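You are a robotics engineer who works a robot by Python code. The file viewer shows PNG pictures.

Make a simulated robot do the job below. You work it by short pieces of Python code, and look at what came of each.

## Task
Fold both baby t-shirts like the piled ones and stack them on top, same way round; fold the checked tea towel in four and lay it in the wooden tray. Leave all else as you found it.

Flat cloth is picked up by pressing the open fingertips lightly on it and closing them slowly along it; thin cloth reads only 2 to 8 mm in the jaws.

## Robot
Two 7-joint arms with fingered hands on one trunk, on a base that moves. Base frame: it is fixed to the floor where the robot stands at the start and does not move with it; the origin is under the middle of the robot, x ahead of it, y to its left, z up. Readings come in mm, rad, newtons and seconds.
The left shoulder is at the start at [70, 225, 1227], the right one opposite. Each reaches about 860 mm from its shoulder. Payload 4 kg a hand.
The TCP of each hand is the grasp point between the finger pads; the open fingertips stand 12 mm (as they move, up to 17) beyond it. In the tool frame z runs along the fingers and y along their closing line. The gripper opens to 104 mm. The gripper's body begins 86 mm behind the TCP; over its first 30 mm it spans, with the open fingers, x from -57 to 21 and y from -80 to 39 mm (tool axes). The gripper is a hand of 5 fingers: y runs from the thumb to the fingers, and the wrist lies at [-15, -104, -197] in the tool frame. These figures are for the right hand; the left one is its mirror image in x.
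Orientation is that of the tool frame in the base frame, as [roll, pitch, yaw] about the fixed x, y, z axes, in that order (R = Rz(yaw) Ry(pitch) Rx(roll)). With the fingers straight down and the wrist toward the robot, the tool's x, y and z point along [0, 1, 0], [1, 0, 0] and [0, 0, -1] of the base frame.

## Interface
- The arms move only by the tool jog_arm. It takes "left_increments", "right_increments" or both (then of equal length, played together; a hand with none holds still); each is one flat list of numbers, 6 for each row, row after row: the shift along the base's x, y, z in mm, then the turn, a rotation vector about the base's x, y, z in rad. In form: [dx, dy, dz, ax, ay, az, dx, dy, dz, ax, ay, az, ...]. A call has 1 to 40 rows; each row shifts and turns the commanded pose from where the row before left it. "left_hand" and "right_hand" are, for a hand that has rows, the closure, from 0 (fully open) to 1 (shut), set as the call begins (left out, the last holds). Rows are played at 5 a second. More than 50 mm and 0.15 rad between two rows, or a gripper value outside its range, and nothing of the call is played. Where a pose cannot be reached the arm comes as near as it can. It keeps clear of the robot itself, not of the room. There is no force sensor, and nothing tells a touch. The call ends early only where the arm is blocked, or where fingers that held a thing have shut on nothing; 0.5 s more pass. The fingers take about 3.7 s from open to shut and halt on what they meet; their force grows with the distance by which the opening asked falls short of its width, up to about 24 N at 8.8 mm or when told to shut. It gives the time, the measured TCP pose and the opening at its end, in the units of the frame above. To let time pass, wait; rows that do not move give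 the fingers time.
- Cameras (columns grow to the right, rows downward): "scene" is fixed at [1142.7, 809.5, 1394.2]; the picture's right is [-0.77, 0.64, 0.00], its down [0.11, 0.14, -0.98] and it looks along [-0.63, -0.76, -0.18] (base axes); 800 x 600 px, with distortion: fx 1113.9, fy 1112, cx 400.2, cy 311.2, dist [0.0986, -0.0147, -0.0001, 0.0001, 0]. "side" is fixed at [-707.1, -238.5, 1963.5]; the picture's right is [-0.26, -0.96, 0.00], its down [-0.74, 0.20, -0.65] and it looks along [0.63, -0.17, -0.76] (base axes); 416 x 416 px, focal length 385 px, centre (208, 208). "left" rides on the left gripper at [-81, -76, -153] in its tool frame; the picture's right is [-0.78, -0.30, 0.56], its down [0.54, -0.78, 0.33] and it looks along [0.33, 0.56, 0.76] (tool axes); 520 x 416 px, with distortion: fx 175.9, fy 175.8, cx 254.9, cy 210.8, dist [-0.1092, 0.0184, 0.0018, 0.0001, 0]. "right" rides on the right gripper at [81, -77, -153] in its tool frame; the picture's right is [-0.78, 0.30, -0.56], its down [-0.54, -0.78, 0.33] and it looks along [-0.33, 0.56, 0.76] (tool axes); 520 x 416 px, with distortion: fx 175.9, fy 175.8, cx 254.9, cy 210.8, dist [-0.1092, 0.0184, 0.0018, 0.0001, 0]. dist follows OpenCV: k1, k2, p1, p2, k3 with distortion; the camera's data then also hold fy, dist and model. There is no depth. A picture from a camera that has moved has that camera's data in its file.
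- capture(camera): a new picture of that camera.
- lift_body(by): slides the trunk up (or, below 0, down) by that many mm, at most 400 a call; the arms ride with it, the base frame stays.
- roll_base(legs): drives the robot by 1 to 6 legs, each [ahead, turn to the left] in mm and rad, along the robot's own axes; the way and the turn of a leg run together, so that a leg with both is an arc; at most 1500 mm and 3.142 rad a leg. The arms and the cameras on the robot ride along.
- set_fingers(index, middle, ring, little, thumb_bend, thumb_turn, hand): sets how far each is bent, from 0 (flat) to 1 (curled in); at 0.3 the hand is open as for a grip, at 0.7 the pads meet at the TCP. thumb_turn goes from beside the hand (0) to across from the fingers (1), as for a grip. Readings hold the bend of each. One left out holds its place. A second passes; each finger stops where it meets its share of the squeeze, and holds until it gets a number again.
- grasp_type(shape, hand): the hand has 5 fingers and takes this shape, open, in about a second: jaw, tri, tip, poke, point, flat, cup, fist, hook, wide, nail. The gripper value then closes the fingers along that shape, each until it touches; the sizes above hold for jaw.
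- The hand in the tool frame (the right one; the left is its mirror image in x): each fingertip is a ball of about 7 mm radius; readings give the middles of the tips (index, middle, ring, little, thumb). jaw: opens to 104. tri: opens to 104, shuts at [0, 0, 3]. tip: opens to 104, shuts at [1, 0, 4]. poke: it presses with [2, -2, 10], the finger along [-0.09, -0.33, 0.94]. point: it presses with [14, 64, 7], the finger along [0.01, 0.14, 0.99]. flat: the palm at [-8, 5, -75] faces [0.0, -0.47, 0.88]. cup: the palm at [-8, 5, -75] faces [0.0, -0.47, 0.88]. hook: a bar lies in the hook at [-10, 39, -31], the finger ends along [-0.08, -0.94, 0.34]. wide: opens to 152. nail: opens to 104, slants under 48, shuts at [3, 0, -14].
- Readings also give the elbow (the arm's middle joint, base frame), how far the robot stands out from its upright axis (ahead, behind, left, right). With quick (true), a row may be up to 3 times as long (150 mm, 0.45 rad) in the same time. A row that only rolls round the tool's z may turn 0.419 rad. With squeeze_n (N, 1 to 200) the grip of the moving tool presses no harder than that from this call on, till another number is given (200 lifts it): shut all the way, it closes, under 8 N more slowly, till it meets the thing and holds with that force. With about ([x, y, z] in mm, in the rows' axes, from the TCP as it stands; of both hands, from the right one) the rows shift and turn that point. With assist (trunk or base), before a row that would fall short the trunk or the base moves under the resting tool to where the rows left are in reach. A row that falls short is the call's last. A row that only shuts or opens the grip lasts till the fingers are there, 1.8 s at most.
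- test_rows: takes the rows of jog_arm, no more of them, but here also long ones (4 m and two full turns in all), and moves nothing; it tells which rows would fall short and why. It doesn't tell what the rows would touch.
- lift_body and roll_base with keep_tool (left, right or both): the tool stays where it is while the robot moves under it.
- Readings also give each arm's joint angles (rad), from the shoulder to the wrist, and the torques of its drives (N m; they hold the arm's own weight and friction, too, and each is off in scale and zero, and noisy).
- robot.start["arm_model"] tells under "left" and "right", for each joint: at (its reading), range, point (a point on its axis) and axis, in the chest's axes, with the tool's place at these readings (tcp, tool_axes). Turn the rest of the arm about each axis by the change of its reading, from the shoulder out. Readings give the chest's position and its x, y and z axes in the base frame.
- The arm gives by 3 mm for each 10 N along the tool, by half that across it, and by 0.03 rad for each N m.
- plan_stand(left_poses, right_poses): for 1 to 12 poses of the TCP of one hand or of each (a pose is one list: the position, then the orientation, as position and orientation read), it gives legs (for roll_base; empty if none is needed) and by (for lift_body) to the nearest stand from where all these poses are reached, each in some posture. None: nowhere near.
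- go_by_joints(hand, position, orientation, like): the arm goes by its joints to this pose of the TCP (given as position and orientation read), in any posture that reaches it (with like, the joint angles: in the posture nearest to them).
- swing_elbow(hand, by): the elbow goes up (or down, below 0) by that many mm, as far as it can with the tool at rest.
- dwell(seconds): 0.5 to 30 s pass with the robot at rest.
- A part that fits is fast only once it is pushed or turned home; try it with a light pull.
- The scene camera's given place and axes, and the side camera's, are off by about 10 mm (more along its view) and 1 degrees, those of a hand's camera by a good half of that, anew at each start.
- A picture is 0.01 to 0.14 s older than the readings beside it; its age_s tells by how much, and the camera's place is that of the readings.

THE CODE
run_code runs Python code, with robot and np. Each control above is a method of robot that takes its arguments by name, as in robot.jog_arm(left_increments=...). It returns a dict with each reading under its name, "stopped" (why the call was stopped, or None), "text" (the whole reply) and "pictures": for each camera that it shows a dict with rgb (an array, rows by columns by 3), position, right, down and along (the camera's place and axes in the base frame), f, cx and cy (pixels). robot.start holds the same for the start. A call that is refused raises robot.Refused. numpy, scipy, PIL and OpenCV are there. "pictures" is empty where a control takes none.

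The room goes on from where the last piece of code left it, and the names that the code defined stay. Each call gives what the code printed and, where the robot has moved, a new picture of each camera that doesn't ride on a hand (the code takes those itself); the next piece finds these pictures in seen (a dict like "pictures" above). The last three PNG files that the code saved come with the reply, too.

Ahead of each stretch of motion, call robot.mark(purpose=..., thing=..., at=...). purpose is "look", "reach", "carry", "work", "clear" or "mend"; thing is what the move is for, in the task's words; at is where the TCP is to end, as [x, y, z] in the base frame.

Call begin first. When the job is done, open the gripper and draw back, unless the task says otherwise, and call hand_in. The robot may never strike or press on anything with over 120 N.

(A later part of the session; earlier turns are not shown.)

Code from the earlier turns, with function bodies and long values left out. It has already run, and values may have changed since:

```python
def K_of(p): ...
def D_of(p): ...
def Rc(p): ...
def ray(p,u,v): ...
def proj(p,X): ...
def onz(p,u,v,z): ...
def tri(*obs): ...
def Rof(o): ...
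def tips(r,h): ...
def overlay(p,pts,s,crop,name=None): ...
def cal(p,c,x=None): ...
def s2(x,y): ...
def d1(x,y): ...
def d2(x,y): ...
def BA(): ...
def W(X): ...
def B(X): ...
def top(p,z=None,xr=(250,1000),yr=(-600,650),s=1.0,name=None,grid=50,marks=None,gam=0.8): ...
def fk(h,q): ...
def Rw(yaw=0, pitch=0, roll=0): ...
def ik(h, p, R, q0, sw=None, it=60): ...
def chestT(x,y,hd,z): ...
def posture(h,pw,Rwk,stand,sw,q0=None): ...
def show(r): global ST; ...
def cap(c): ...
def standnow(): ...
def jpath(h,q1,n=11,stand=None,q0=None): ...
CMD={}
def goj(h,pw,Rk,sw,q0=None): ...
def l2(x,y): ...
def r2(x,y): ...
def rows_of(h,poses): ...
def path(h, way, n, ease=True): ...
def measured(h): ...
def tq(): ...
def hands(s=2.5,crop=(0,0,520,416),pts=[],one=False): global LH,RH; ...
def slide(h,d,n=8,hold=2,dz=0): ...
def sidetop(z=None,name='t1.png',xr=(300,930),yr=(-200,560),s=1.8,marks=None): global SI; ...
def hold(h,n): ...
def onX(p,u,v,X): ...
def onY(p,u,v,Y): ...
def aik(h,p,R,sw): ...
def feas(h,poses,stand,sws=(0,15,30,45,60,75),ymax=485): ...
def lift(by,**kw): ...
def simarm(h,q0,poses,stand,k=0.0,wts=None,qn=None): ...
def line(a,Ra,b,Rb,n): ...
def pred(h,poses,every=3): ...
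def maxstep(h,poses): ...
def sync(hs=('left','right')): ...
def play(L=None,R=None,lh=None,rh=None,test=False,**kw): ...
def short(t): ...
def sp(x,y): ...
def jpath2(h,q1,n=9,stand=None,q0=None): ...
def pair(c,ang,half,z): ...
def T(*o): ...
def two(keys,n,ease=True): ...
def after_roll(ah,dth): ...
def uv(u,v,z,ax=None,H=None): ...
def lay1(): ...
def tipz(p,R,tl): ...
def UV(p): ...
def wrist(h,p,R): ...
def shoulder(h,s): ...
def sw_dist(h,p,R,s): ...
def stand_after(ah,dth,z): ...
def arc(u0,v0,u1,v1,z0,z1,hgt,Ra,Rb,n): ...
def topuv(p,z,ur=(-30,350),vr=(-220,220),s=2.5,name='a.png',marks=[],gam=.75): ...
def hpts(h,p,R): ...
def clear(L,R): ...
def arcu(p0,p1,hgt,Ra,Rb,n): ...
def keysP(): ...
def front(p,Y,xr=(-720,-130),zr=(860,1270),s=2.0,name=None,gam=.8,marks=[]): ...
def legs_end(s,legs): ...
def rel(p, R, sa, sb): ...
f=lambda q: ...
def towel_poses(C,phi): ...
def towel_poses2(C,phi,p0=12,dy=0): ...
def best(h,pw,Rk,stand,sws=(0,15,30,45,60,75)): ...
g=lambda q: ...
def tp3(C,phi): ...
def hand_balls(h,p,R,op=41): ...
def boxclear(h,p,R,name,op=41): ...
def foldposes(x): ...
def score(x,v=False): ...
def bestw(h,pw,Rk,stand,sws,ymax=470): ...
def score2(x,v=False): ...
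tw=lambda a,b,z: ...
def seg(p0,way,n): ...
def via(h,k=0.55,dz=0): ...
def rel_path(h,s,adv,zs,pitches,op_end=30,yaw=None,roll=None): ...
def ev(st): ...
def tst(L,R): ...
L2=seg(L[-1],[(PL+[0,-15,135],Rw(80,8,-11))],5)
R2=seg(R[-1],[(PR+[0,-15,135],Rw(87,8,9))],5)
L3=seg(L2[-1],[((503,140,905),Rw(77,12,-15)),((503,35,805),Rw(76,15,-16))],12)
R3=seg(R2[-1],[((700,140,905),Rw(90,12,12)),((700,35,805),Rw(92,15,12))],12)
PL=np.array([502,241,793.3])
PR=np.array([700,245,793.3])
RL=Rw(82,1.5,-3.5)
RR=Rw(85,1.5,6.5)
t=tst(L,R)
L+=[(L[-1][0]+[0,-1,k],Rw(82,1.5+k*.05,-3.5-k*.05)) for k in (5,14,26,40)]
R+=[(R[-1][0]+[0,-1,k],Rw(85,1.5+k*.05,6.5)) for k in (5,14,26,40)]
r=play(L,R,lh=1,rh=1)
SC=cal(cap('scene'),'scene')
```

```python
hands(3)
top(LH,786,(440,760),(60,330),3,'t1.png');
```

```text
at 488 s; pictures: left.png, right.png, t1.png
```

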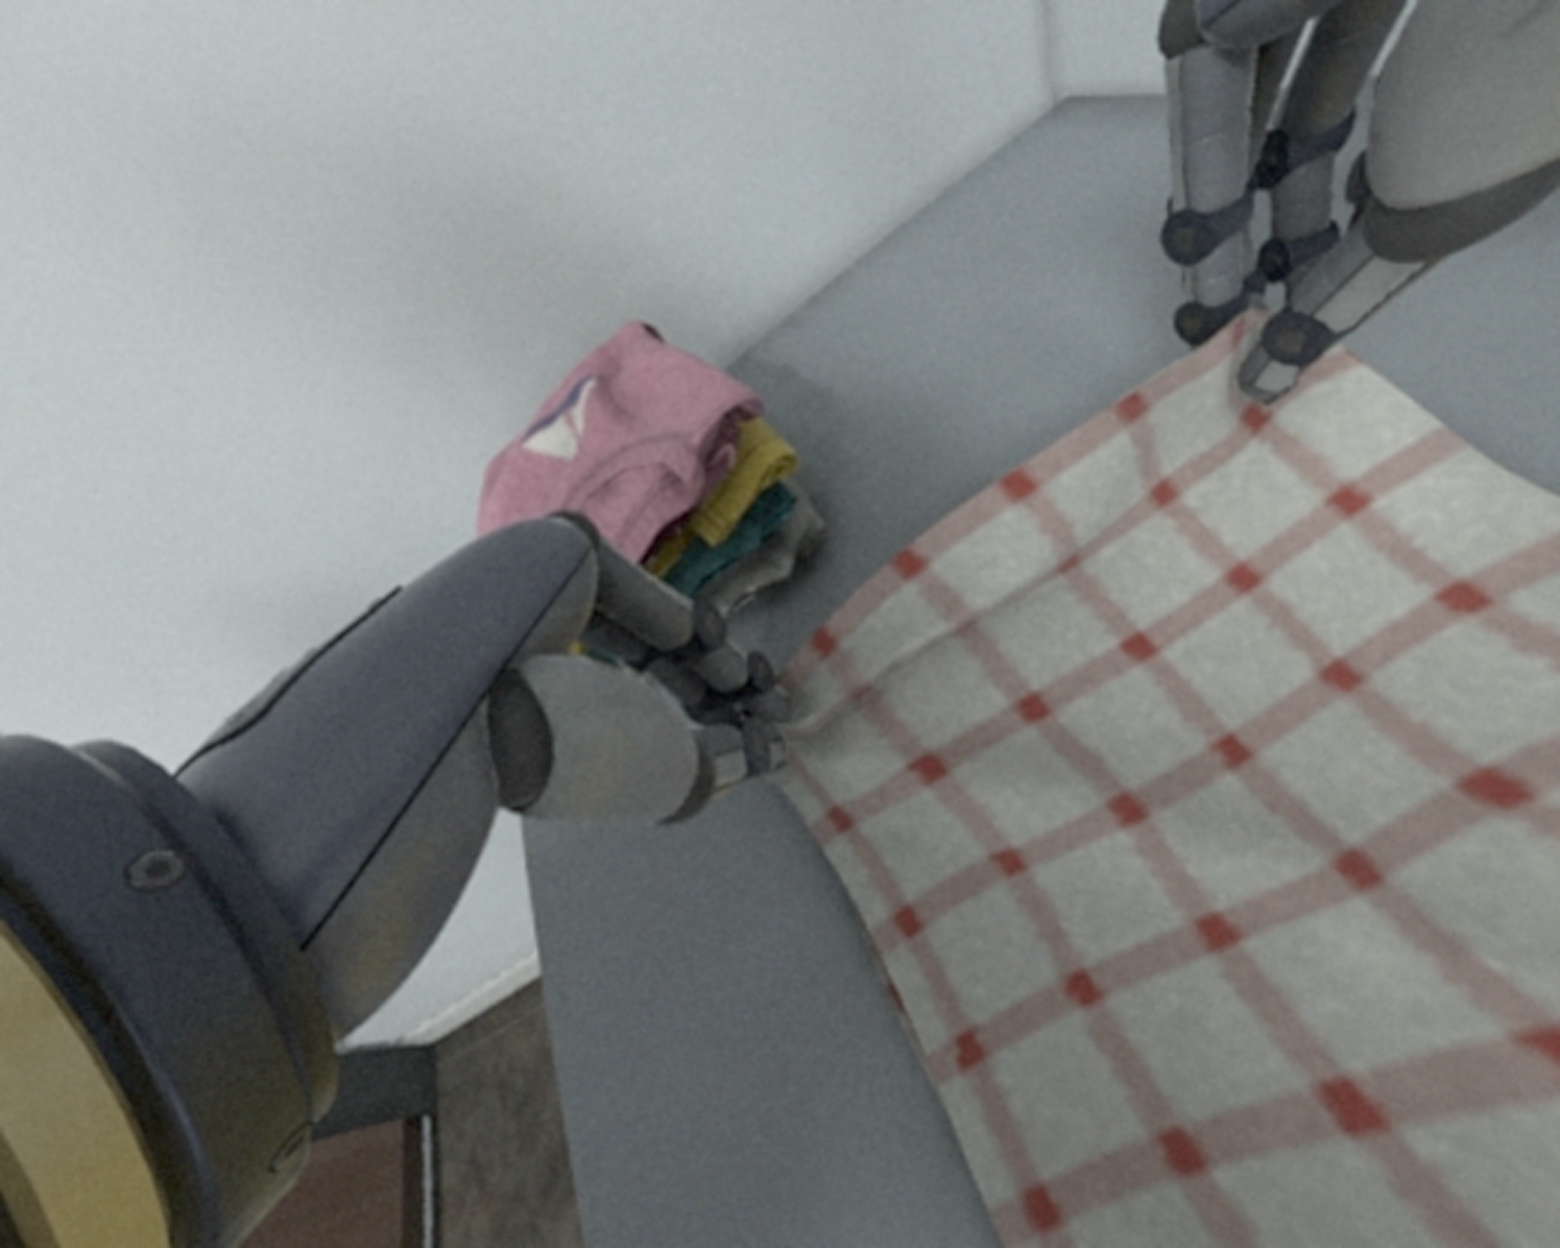

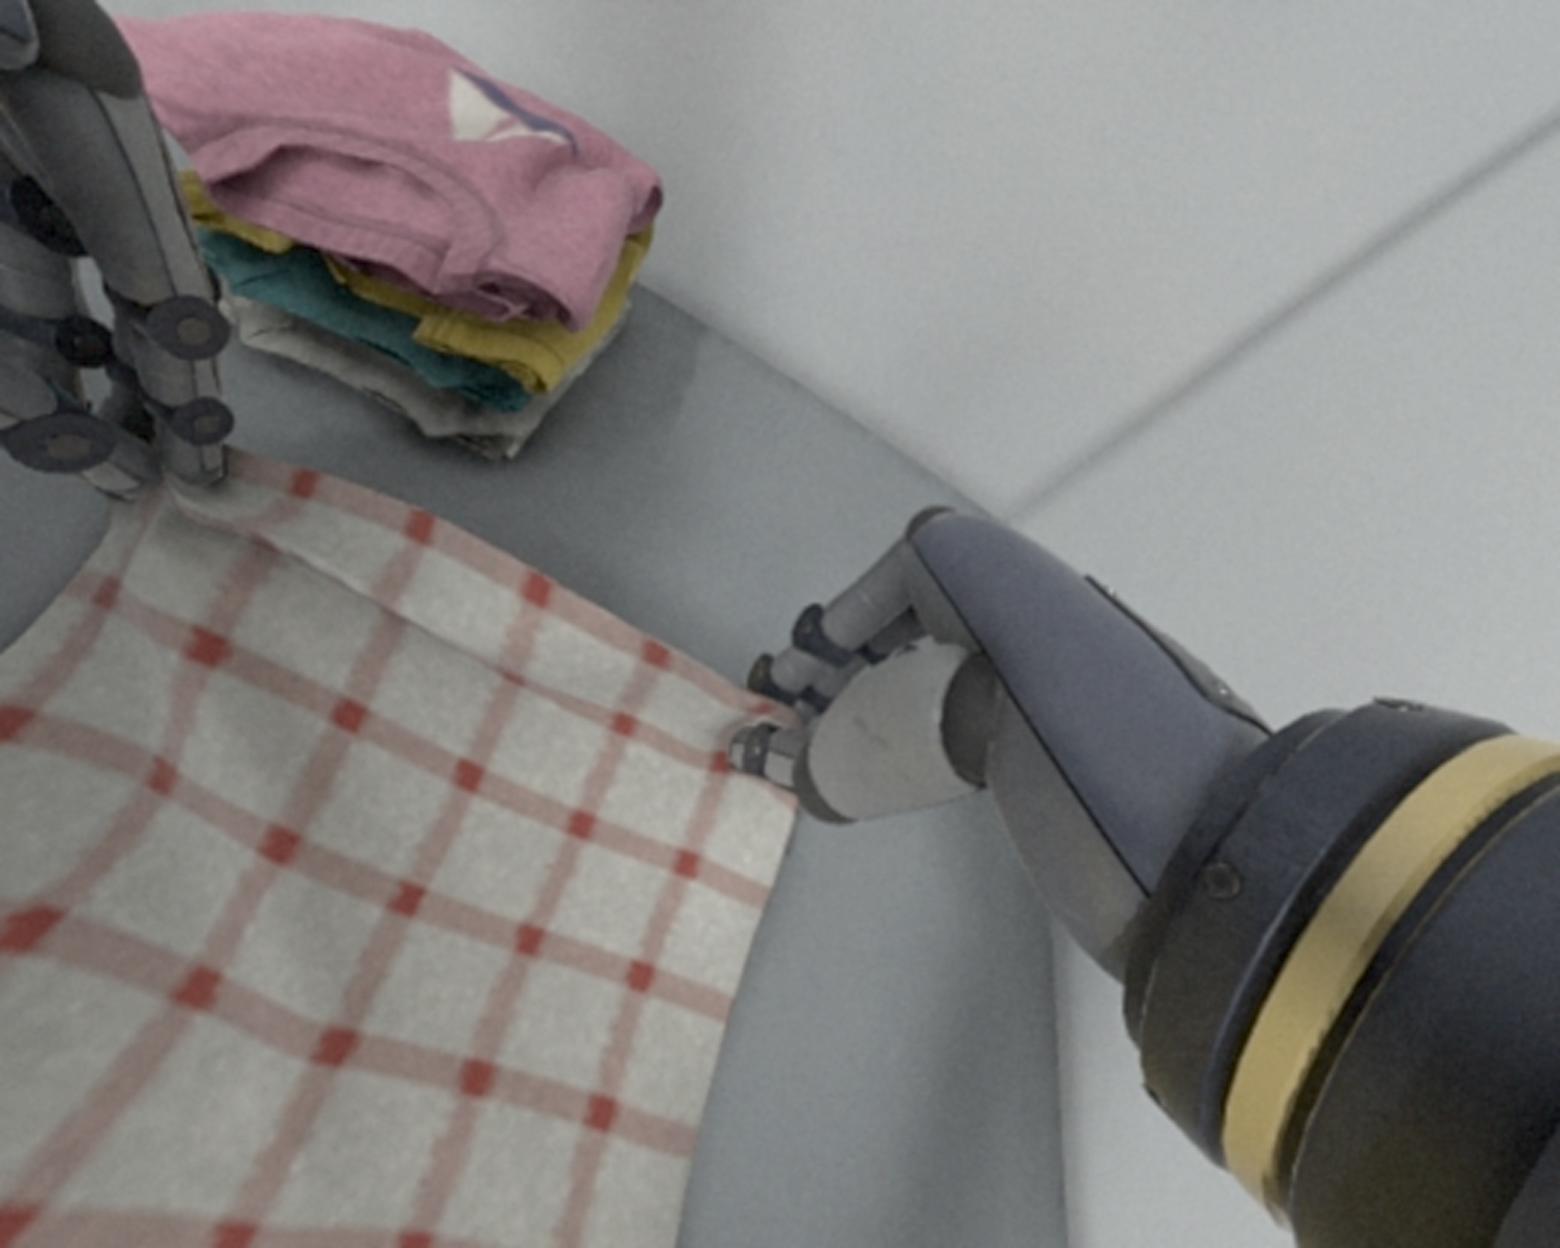

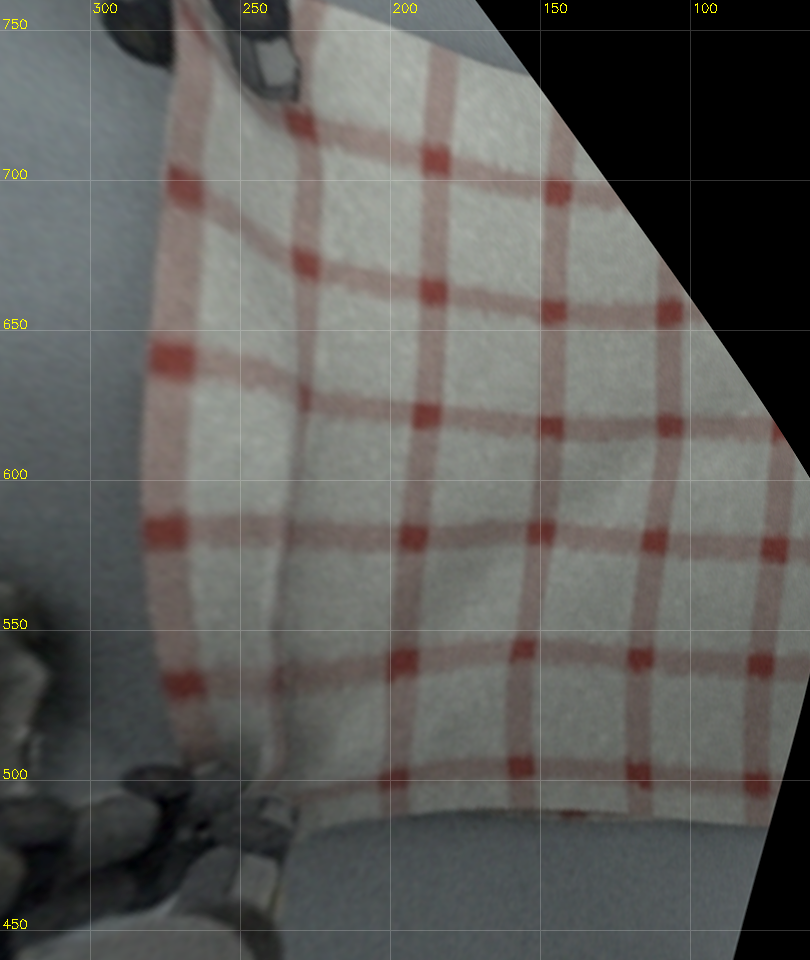

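```python
def onZ(p,u,v,z):
    o,d=ray(p,u,v);o=W(o);d=W(d);return (o+d*(z-o[2])/d[2]).round(1)
print('bottom corner',onZ(SC,455.1,444.1,784),onZ(SC,455,434,784))
RL=Rw(85,0.5,-3.5)
L=[(np.array([500,225,z]),Rw(83+i*.7,2.5-i*.7,-4.5+i*.3)) for i,z in enumerate((822,810,803))]
robot.mark(purpose='mend',thing='checked tea towel',at=B(np.array([504,239,803.])).tolist())
L+=[(np.array([500+k*.28,225+k,803.]),RL) for k in (2,4,6,8,10,12,14)]
print(clear(L,[CMD['right']]*len(L)).min(),boxclear('left',*L[-1],'pile',52))
r=play(L,None,lh=.5)
SC=cal(cap('scene'),'scene');hands(4,(150,120,400,340));top(LH,786,(440,660),(140,330),5,'t1.png');
```

```text
bottom corner [489.2 258.1 784. ] [549.  260.2 784. ]
2.0 7.322122671938644
t 490.7 stopped None
left W [504.8 238.7 802.8] yaw/pitch/roll [85.   0.4 -3.5] open 51.4 elbow [170. 170. 920.] q [ 0.48 -0.02 -0.75  1.53 -0.36 -1.8   1.45]
right W [699.3 228.7 832.1] yaw/pitch/roll [85.1  3.6  6.5] open 0.0 elbow [ 589. -165. 1069.] q [ 1.1   0.34 -1.2   0.89  1.51 -0.82 -0.47]
chest [ 113.2 -135.2 1206.9] 38.2 base [ 115.2 -133.6] 38.4
left err [ 0.9 -0.3 -0.2] [-0.1  0.  -0. ] tipsW z [799.3 798.7 801.2 811.8 799.2]
right err [ 0.7  0.6 -1.2] [ 0.1 -0.   0.1] tipsW z [829.  826.1 828.2 838.9 826.8]
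at 491 s; pictures: scene, side, left.png, right.png, t1.png
```

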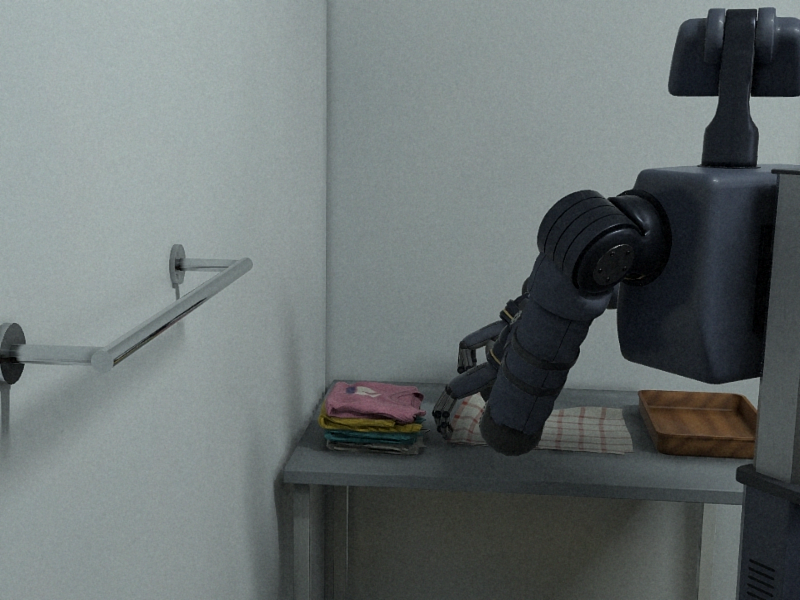

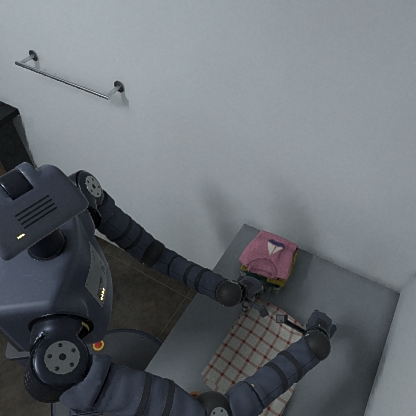

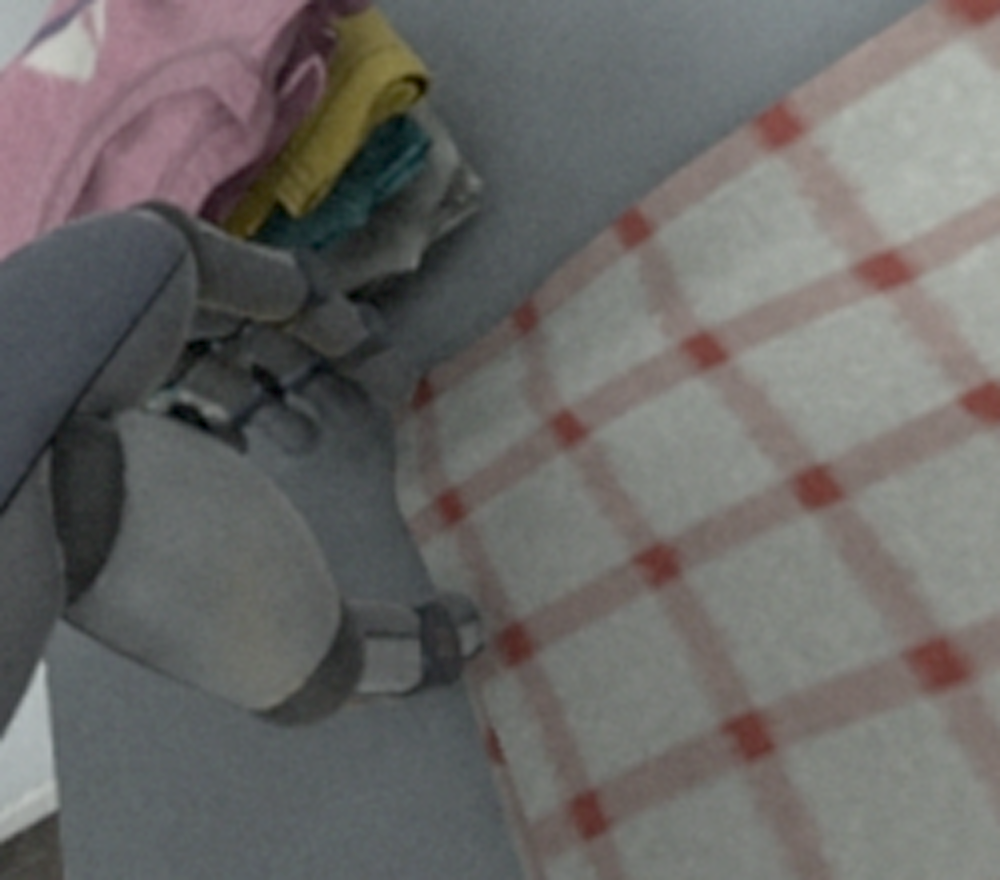

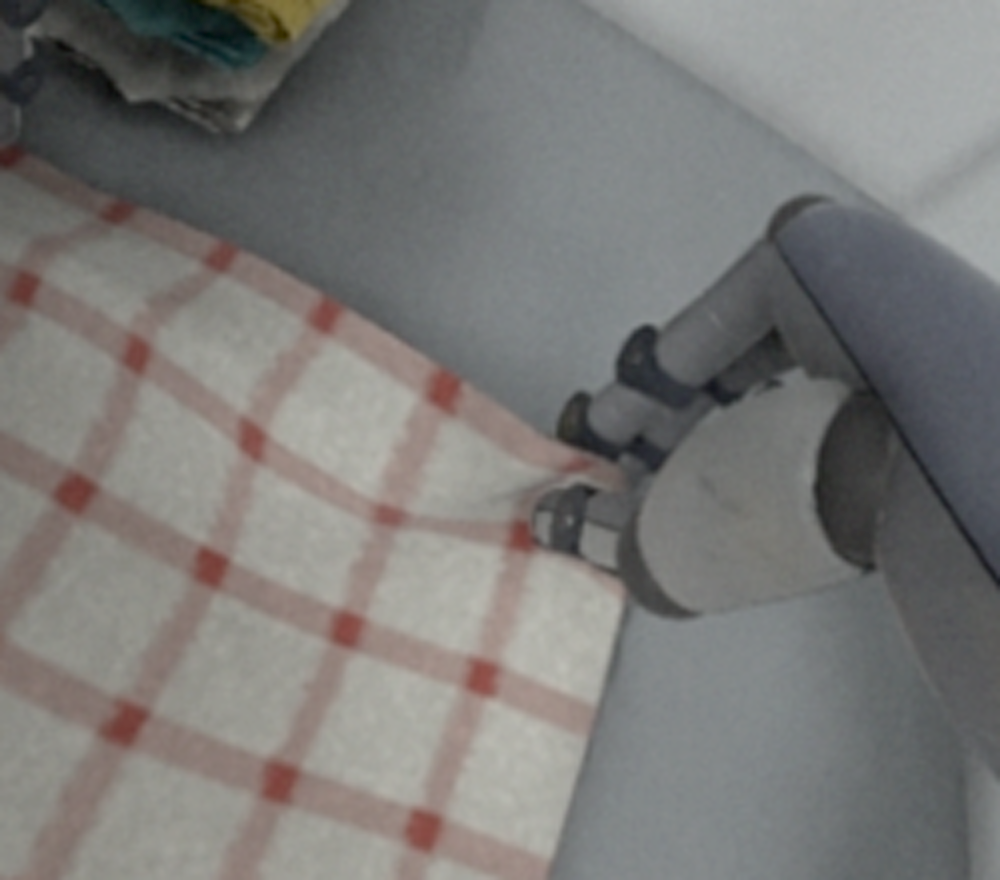

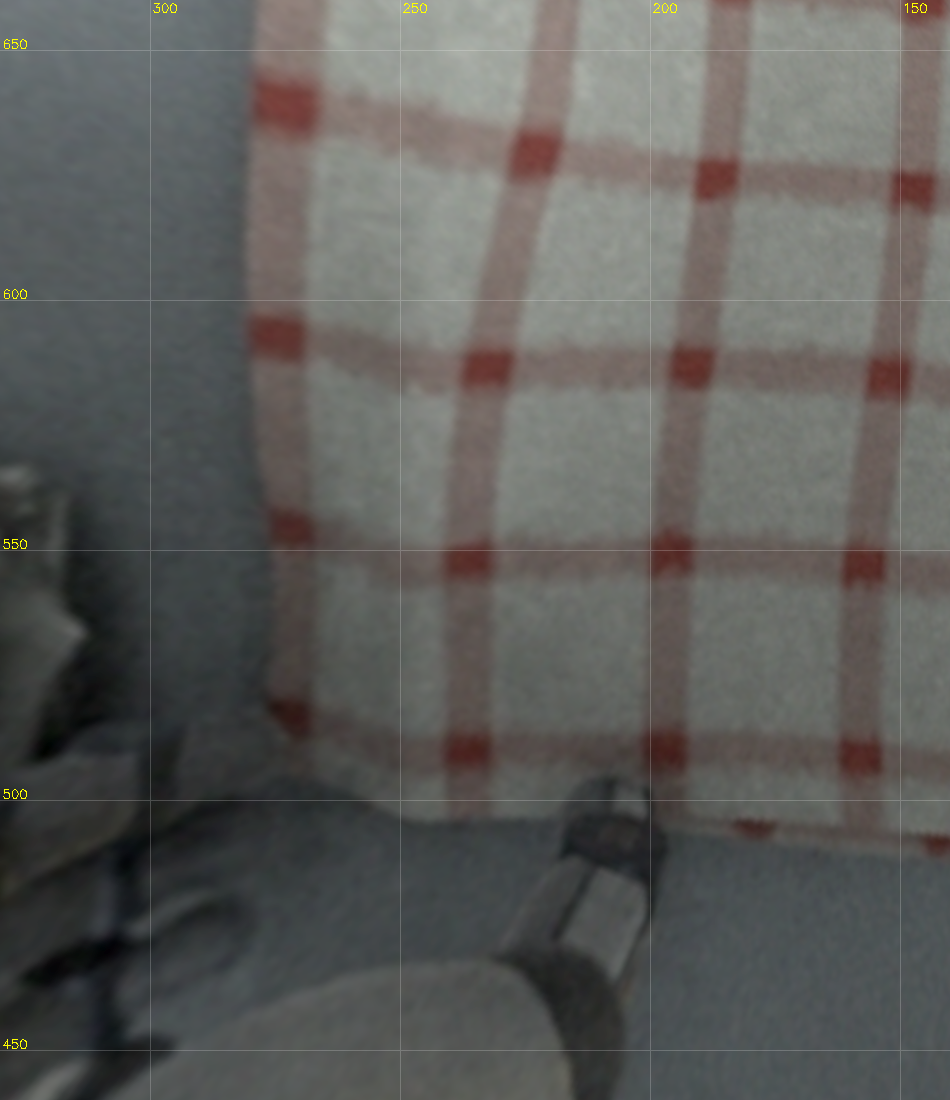

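```python
Ra=Rw(84,4,-3.5);Rb=Rw(84,0,-3.5)
L=[(np.array([512,239,803.]),Rw(84,2,-3.5)),(np.array([519,239,801.]),Ra),(np.array([519,239,795.3]),Ra)]
L+=[(np.array([519,239-k,795.3]),Ra) for k in (5,11,17,21)]
L+=[(np.array([519,218,803.]),Rw(84,3,-3.5)),(np.array([519,228,806.]),Rw(84,1.5,-3.5)),(np.array([519,238,804.]),Rb)]
pR,RRn=CMD['right']
R=path('right',[(pR+[3,-12,-8],Rw(89,3,4))],7);R+=[R[-1]]*3
print(clear(L,R),[round(boxclear('left',*x,'pile',51)) for x in L]);t=tst(L,R);print(t)
if 'every row' in t:
    robot.mark(purpose='mend',thing='checked tea towel',at=B(L[-1][0]).tolist())
    r=play(L,R)
    SC=cal(cap('scene'),'scene');hands(4,(150,120,400,340));top(LH,786,(440,660),(140,330),5,'t1.png');
```

```text
[ -2.  -5.  -2.  -3.  -3.  -4.  -4. -10. -13.  -8.] [8, 9, 9, 14, 20, 26, 30, 30, 19, 8]
every row is in reach

t 493.2 stopped None
left W [519.9 237.8 804.5] yaw/pitch/roll [83.9  0.2 -3.7] open 51.9 elbow [183. 196. 936.] q [ 0.57  0.02 -0.86  1.48 -0.22 -1.8   1.54]
right W [701.9 217.9 824.3] yaw/pitch/roll [88.8  3.2  4.2] open 0.0 elbow [ 591. -171. 1066.] q [ 1.09  0.36 -1.2   0.9   1.52 -0.83 -0.56]
chest [ 113.1 -135.1 1206.5] 38.2 base [ 115.2 -133.6] 38.4
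left err [ 0.9 -0.2  0.5] [ 0.2 -0.2 -0.1] tipsW z [800.9 800.2 802.7 813.2 801. ]
right err [ 0.3  1.9 -1. ] [ 0.2  0.2 -0.2] tipsW z [820.9 818.7 821.4 832.8 819. ]
at 493 s; pictures: scene, side, left.png, right.png, t1.png
```

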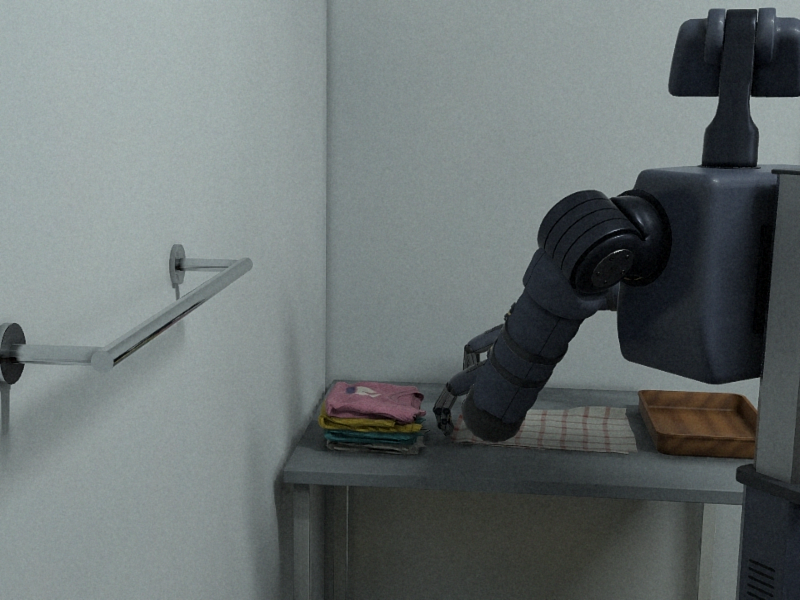

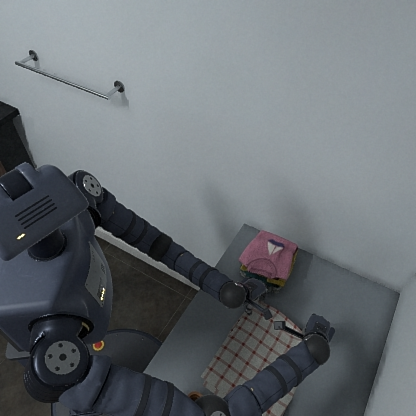

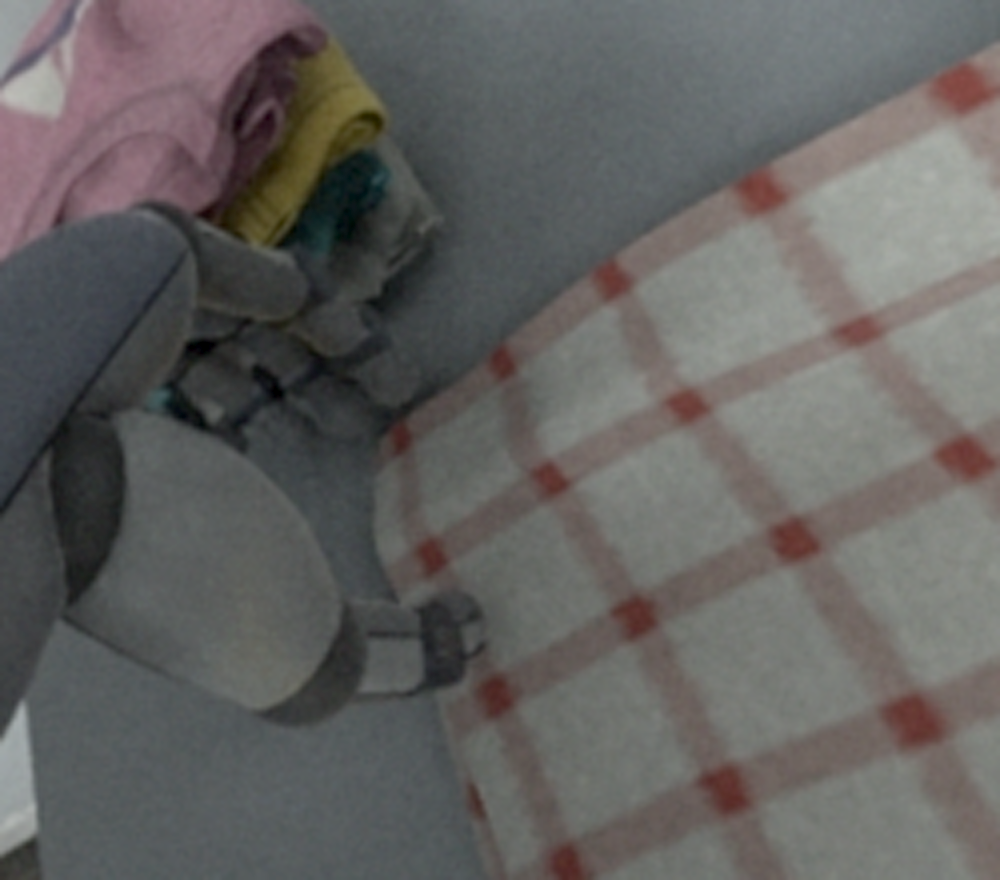

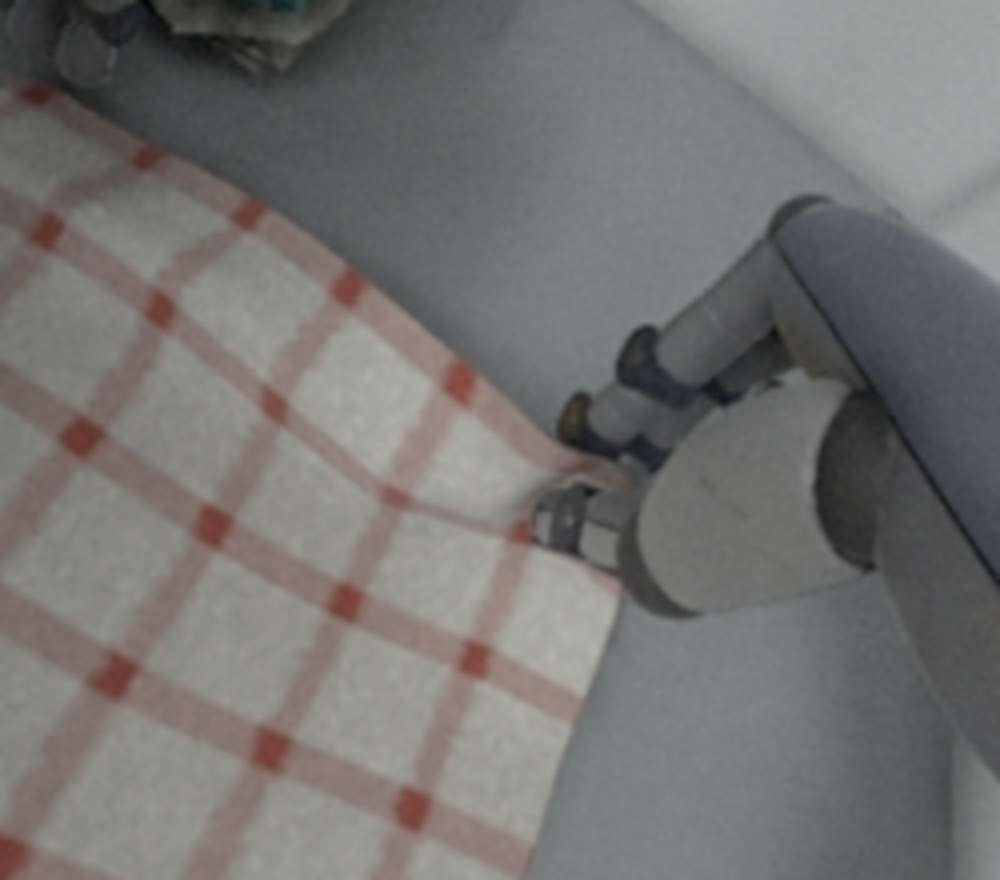

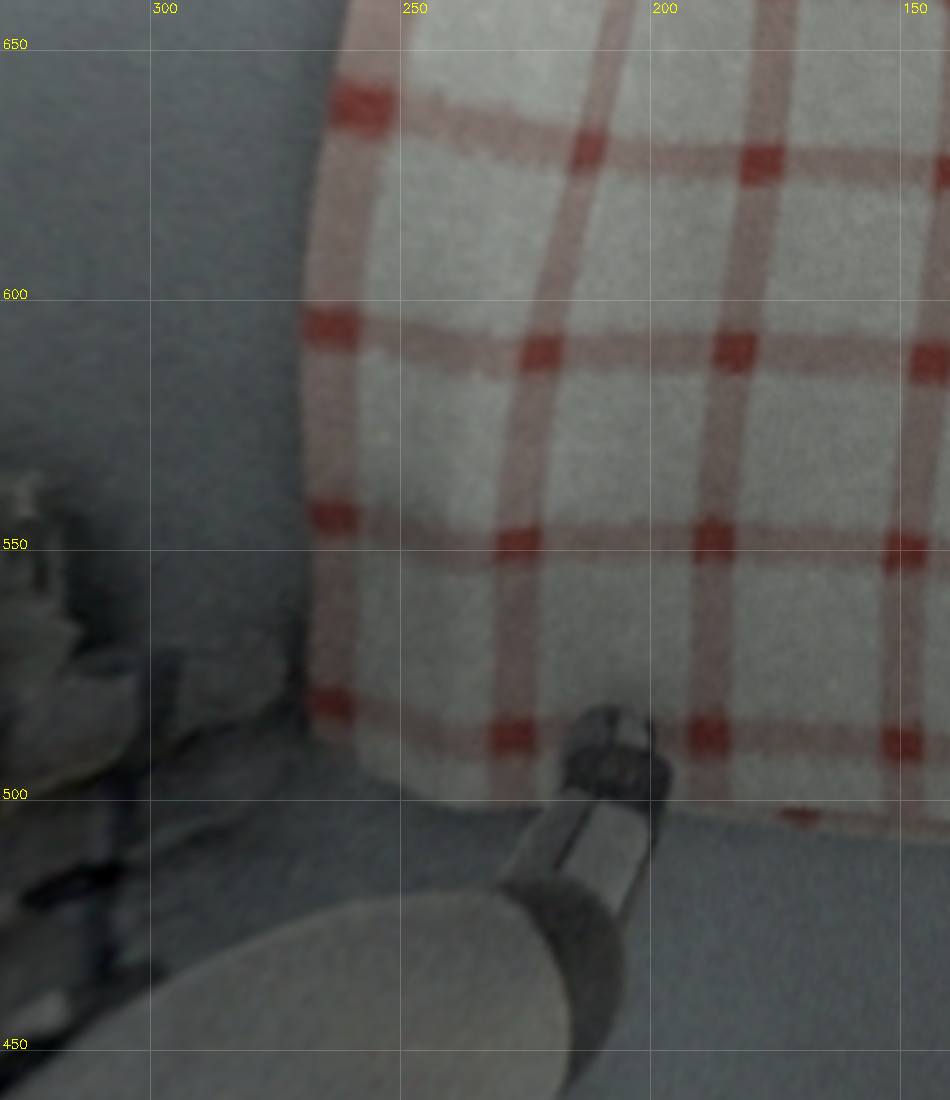

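```python
Rb=Rw(83,-1.2,-3)
L=[(np.array([522,240,800.]),Rw(83.5,-.6,-3.2)),(np.array([523,240.5,795.]),Rb),(np.array([523,240.5,792.2]),Rb)]
print(clear(L,[CMD['right']]*3),boxclear('left',*L[-1],'pile',52))
robot.mark(purpose='mend',thing='checked tea towel',at=B(L[-1][0]).tolist())
r=play(L,None)
print(W(tips(r,'left')).round(1))
hands(5,(170,140,350,320))
```

```text
[-8. -6. -4.] 3.999038921769966
t 494.2 stopped None
left W [523.6 240.3 792.8] yaw/pitch/roll [83.1 -1.  -2.9] open 51.9 elbow [185. 195. 937.] q [ 0.58  0.02 -0.85  1.43 -0.2  -1.76  1.53]
right W [702.3 217.1 825. ] yaw/pitch/roll [88.8  3.2  4.2] open 0.0 elbow [ 590. -172. 1067.] q [ 1.09  0.36 -1.2   0.9   1.52 -0.83 -0.56]
chest [ 113.1 -135.3 1206.5] 38.2 base [ 115.2 -133.6] 38.4
left err [ 0.6 -0.2  0.6] [0.2 0.1 0.1] tipsW z [788.4 788.  790.6 801.4 790. ]
right err [ 0.7  1.1 -0.3] [ 0.2  0.2 -0.2] tipsW z [821.6 819.4 822.1 833.5 819.7]
[[533.6 272.7 788.4]
 [517.3 274.3 788. ]
 [501.  277.6 790.6]
 [484.7 281.5 801.4]
 [519.4 206.9 790. ]]
at 494 s; pictures: scene, side, left.png, right.png
```

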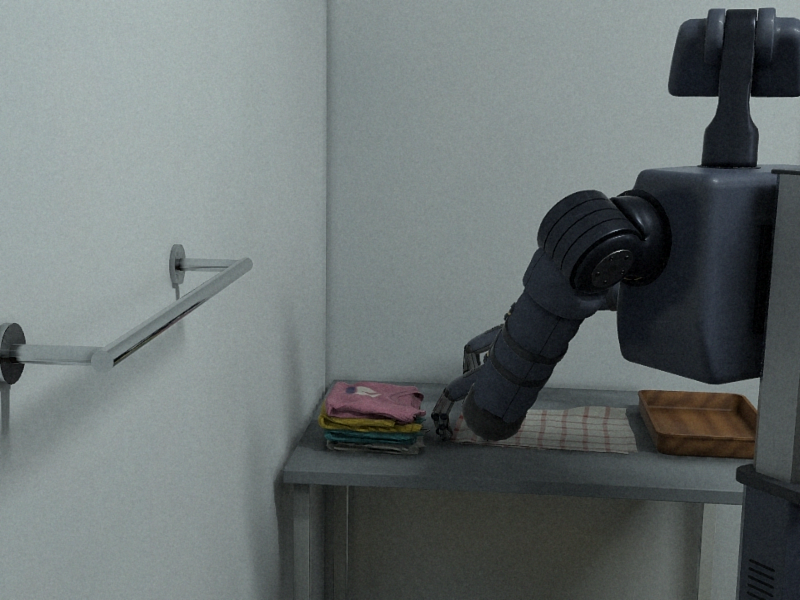

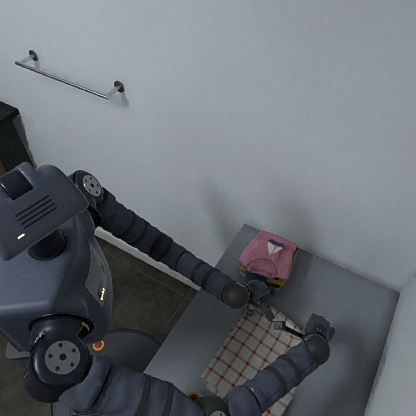

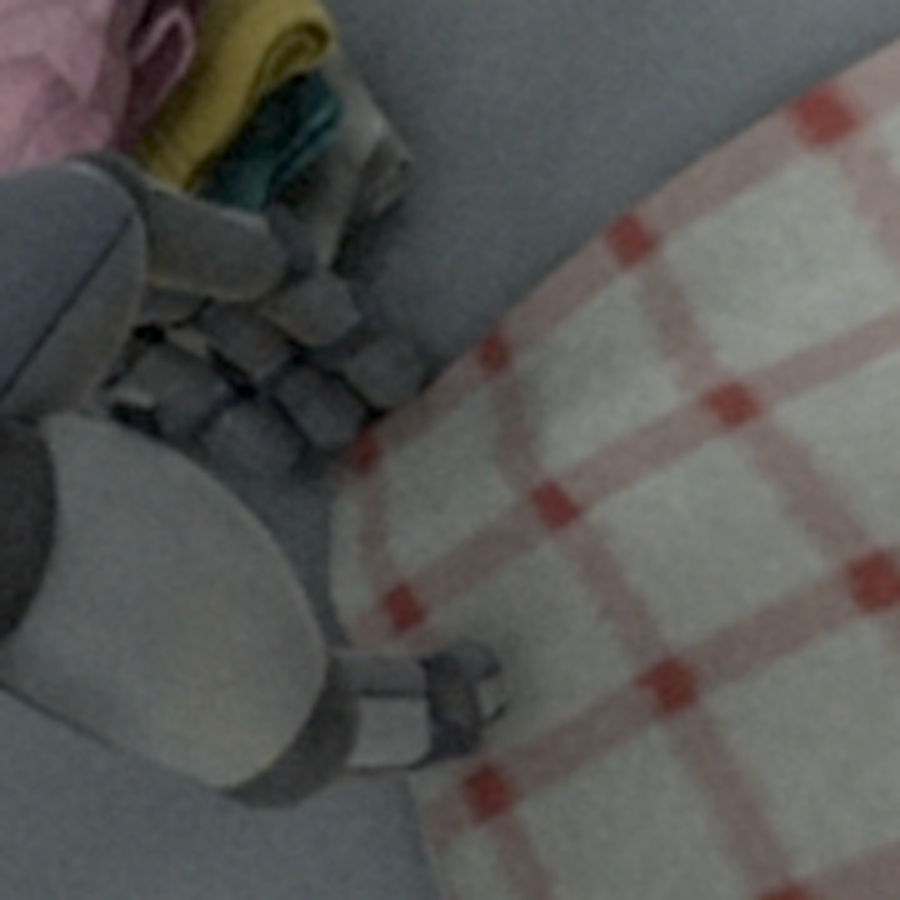

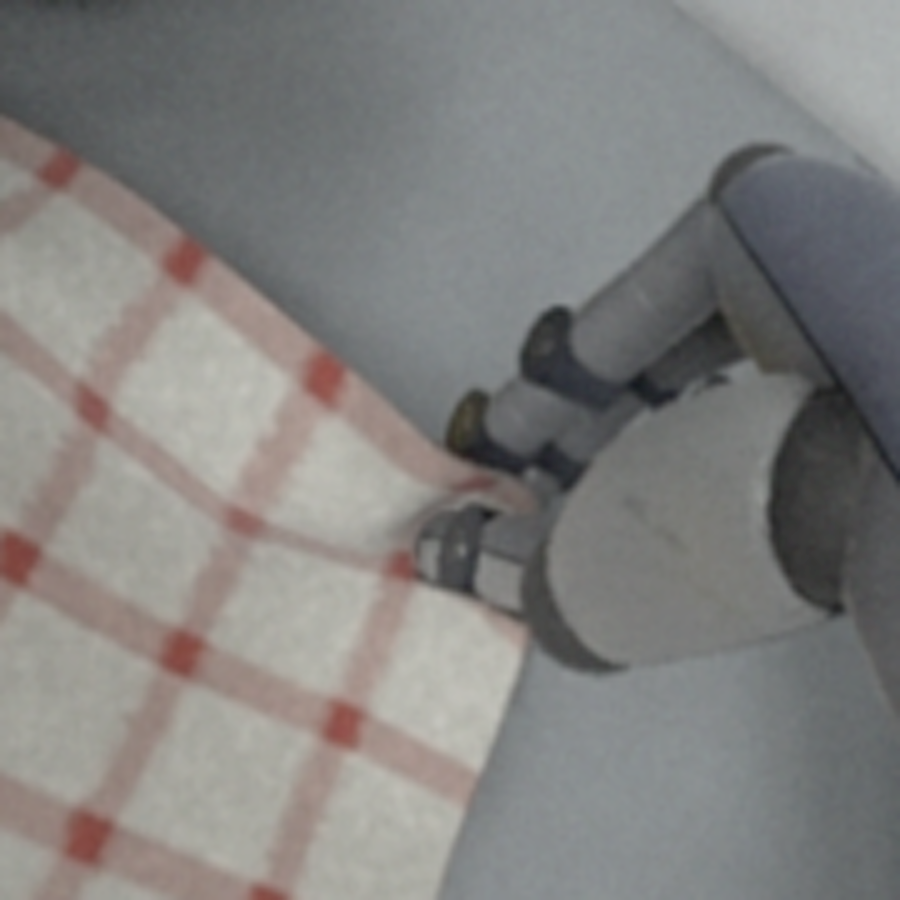

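```python
L=[(p+[0,0,-.8],R_) for p,R_ in slide('left',-21,10,2)]
L+=[(L[-1][0]+[-k*.35,-k*.05,k],Rw(83-k*.05,-1.2+k*.12,-3-k*.05)) for k in (5,14,25,36)]
robot.mark(purpose='mend',thing='checked tea towel',at=B(L[-1][0]).tolist())
r=play(L,None,lh=1)
print(r['left_fingertips'])
SC=cal(cap('scene'),'scene');hands(3);overlay(SC,[],8,(400,360,540,470),'scene.png');
```

```text
t 497.7 stopped None
left W [507.9 217.3 827.5] yaw/pitch/roll [81.1  3.3 -4.7] open 0.0 elbow [174. 197. 932.] q [ 0.55  0.04 -0.92  1.62 -0.26 -1.87  1.53]
right W [701.8 217.5 824.7] yaw/pitch/roll [88.8  3.2  4.2] open 0.0 elbow [ 590. -172. 1066.] q [ 1.09  0.36 -1.2   0.9   1.52 -0.83 -0.56]
chest [ 113.  -135.1 1206.3] 38.2 base [ 115.2 -133.6] 38.4
left err [ 0.1 -0.6  0.1] [ 0.2  0.1 -0.1] tipsW z [823.6 823.2 824.4 835.1 823.9]
right err [ 0.2  1.4 -0.6] [ 0.2  0.2 -0.2] tipsW z [821.3 819.1 821.8 833.2 819.4]
[[-6.2, 2.6, 4.6], [11.0, 4.9, 3.7], [26.7, -0.2, 0.9], [43.1, 0.8, -11.1], [-0.4, -10.6, 3.0]]
at 498 s; pictures: scene, side, left.png, right.png, scene.png
```

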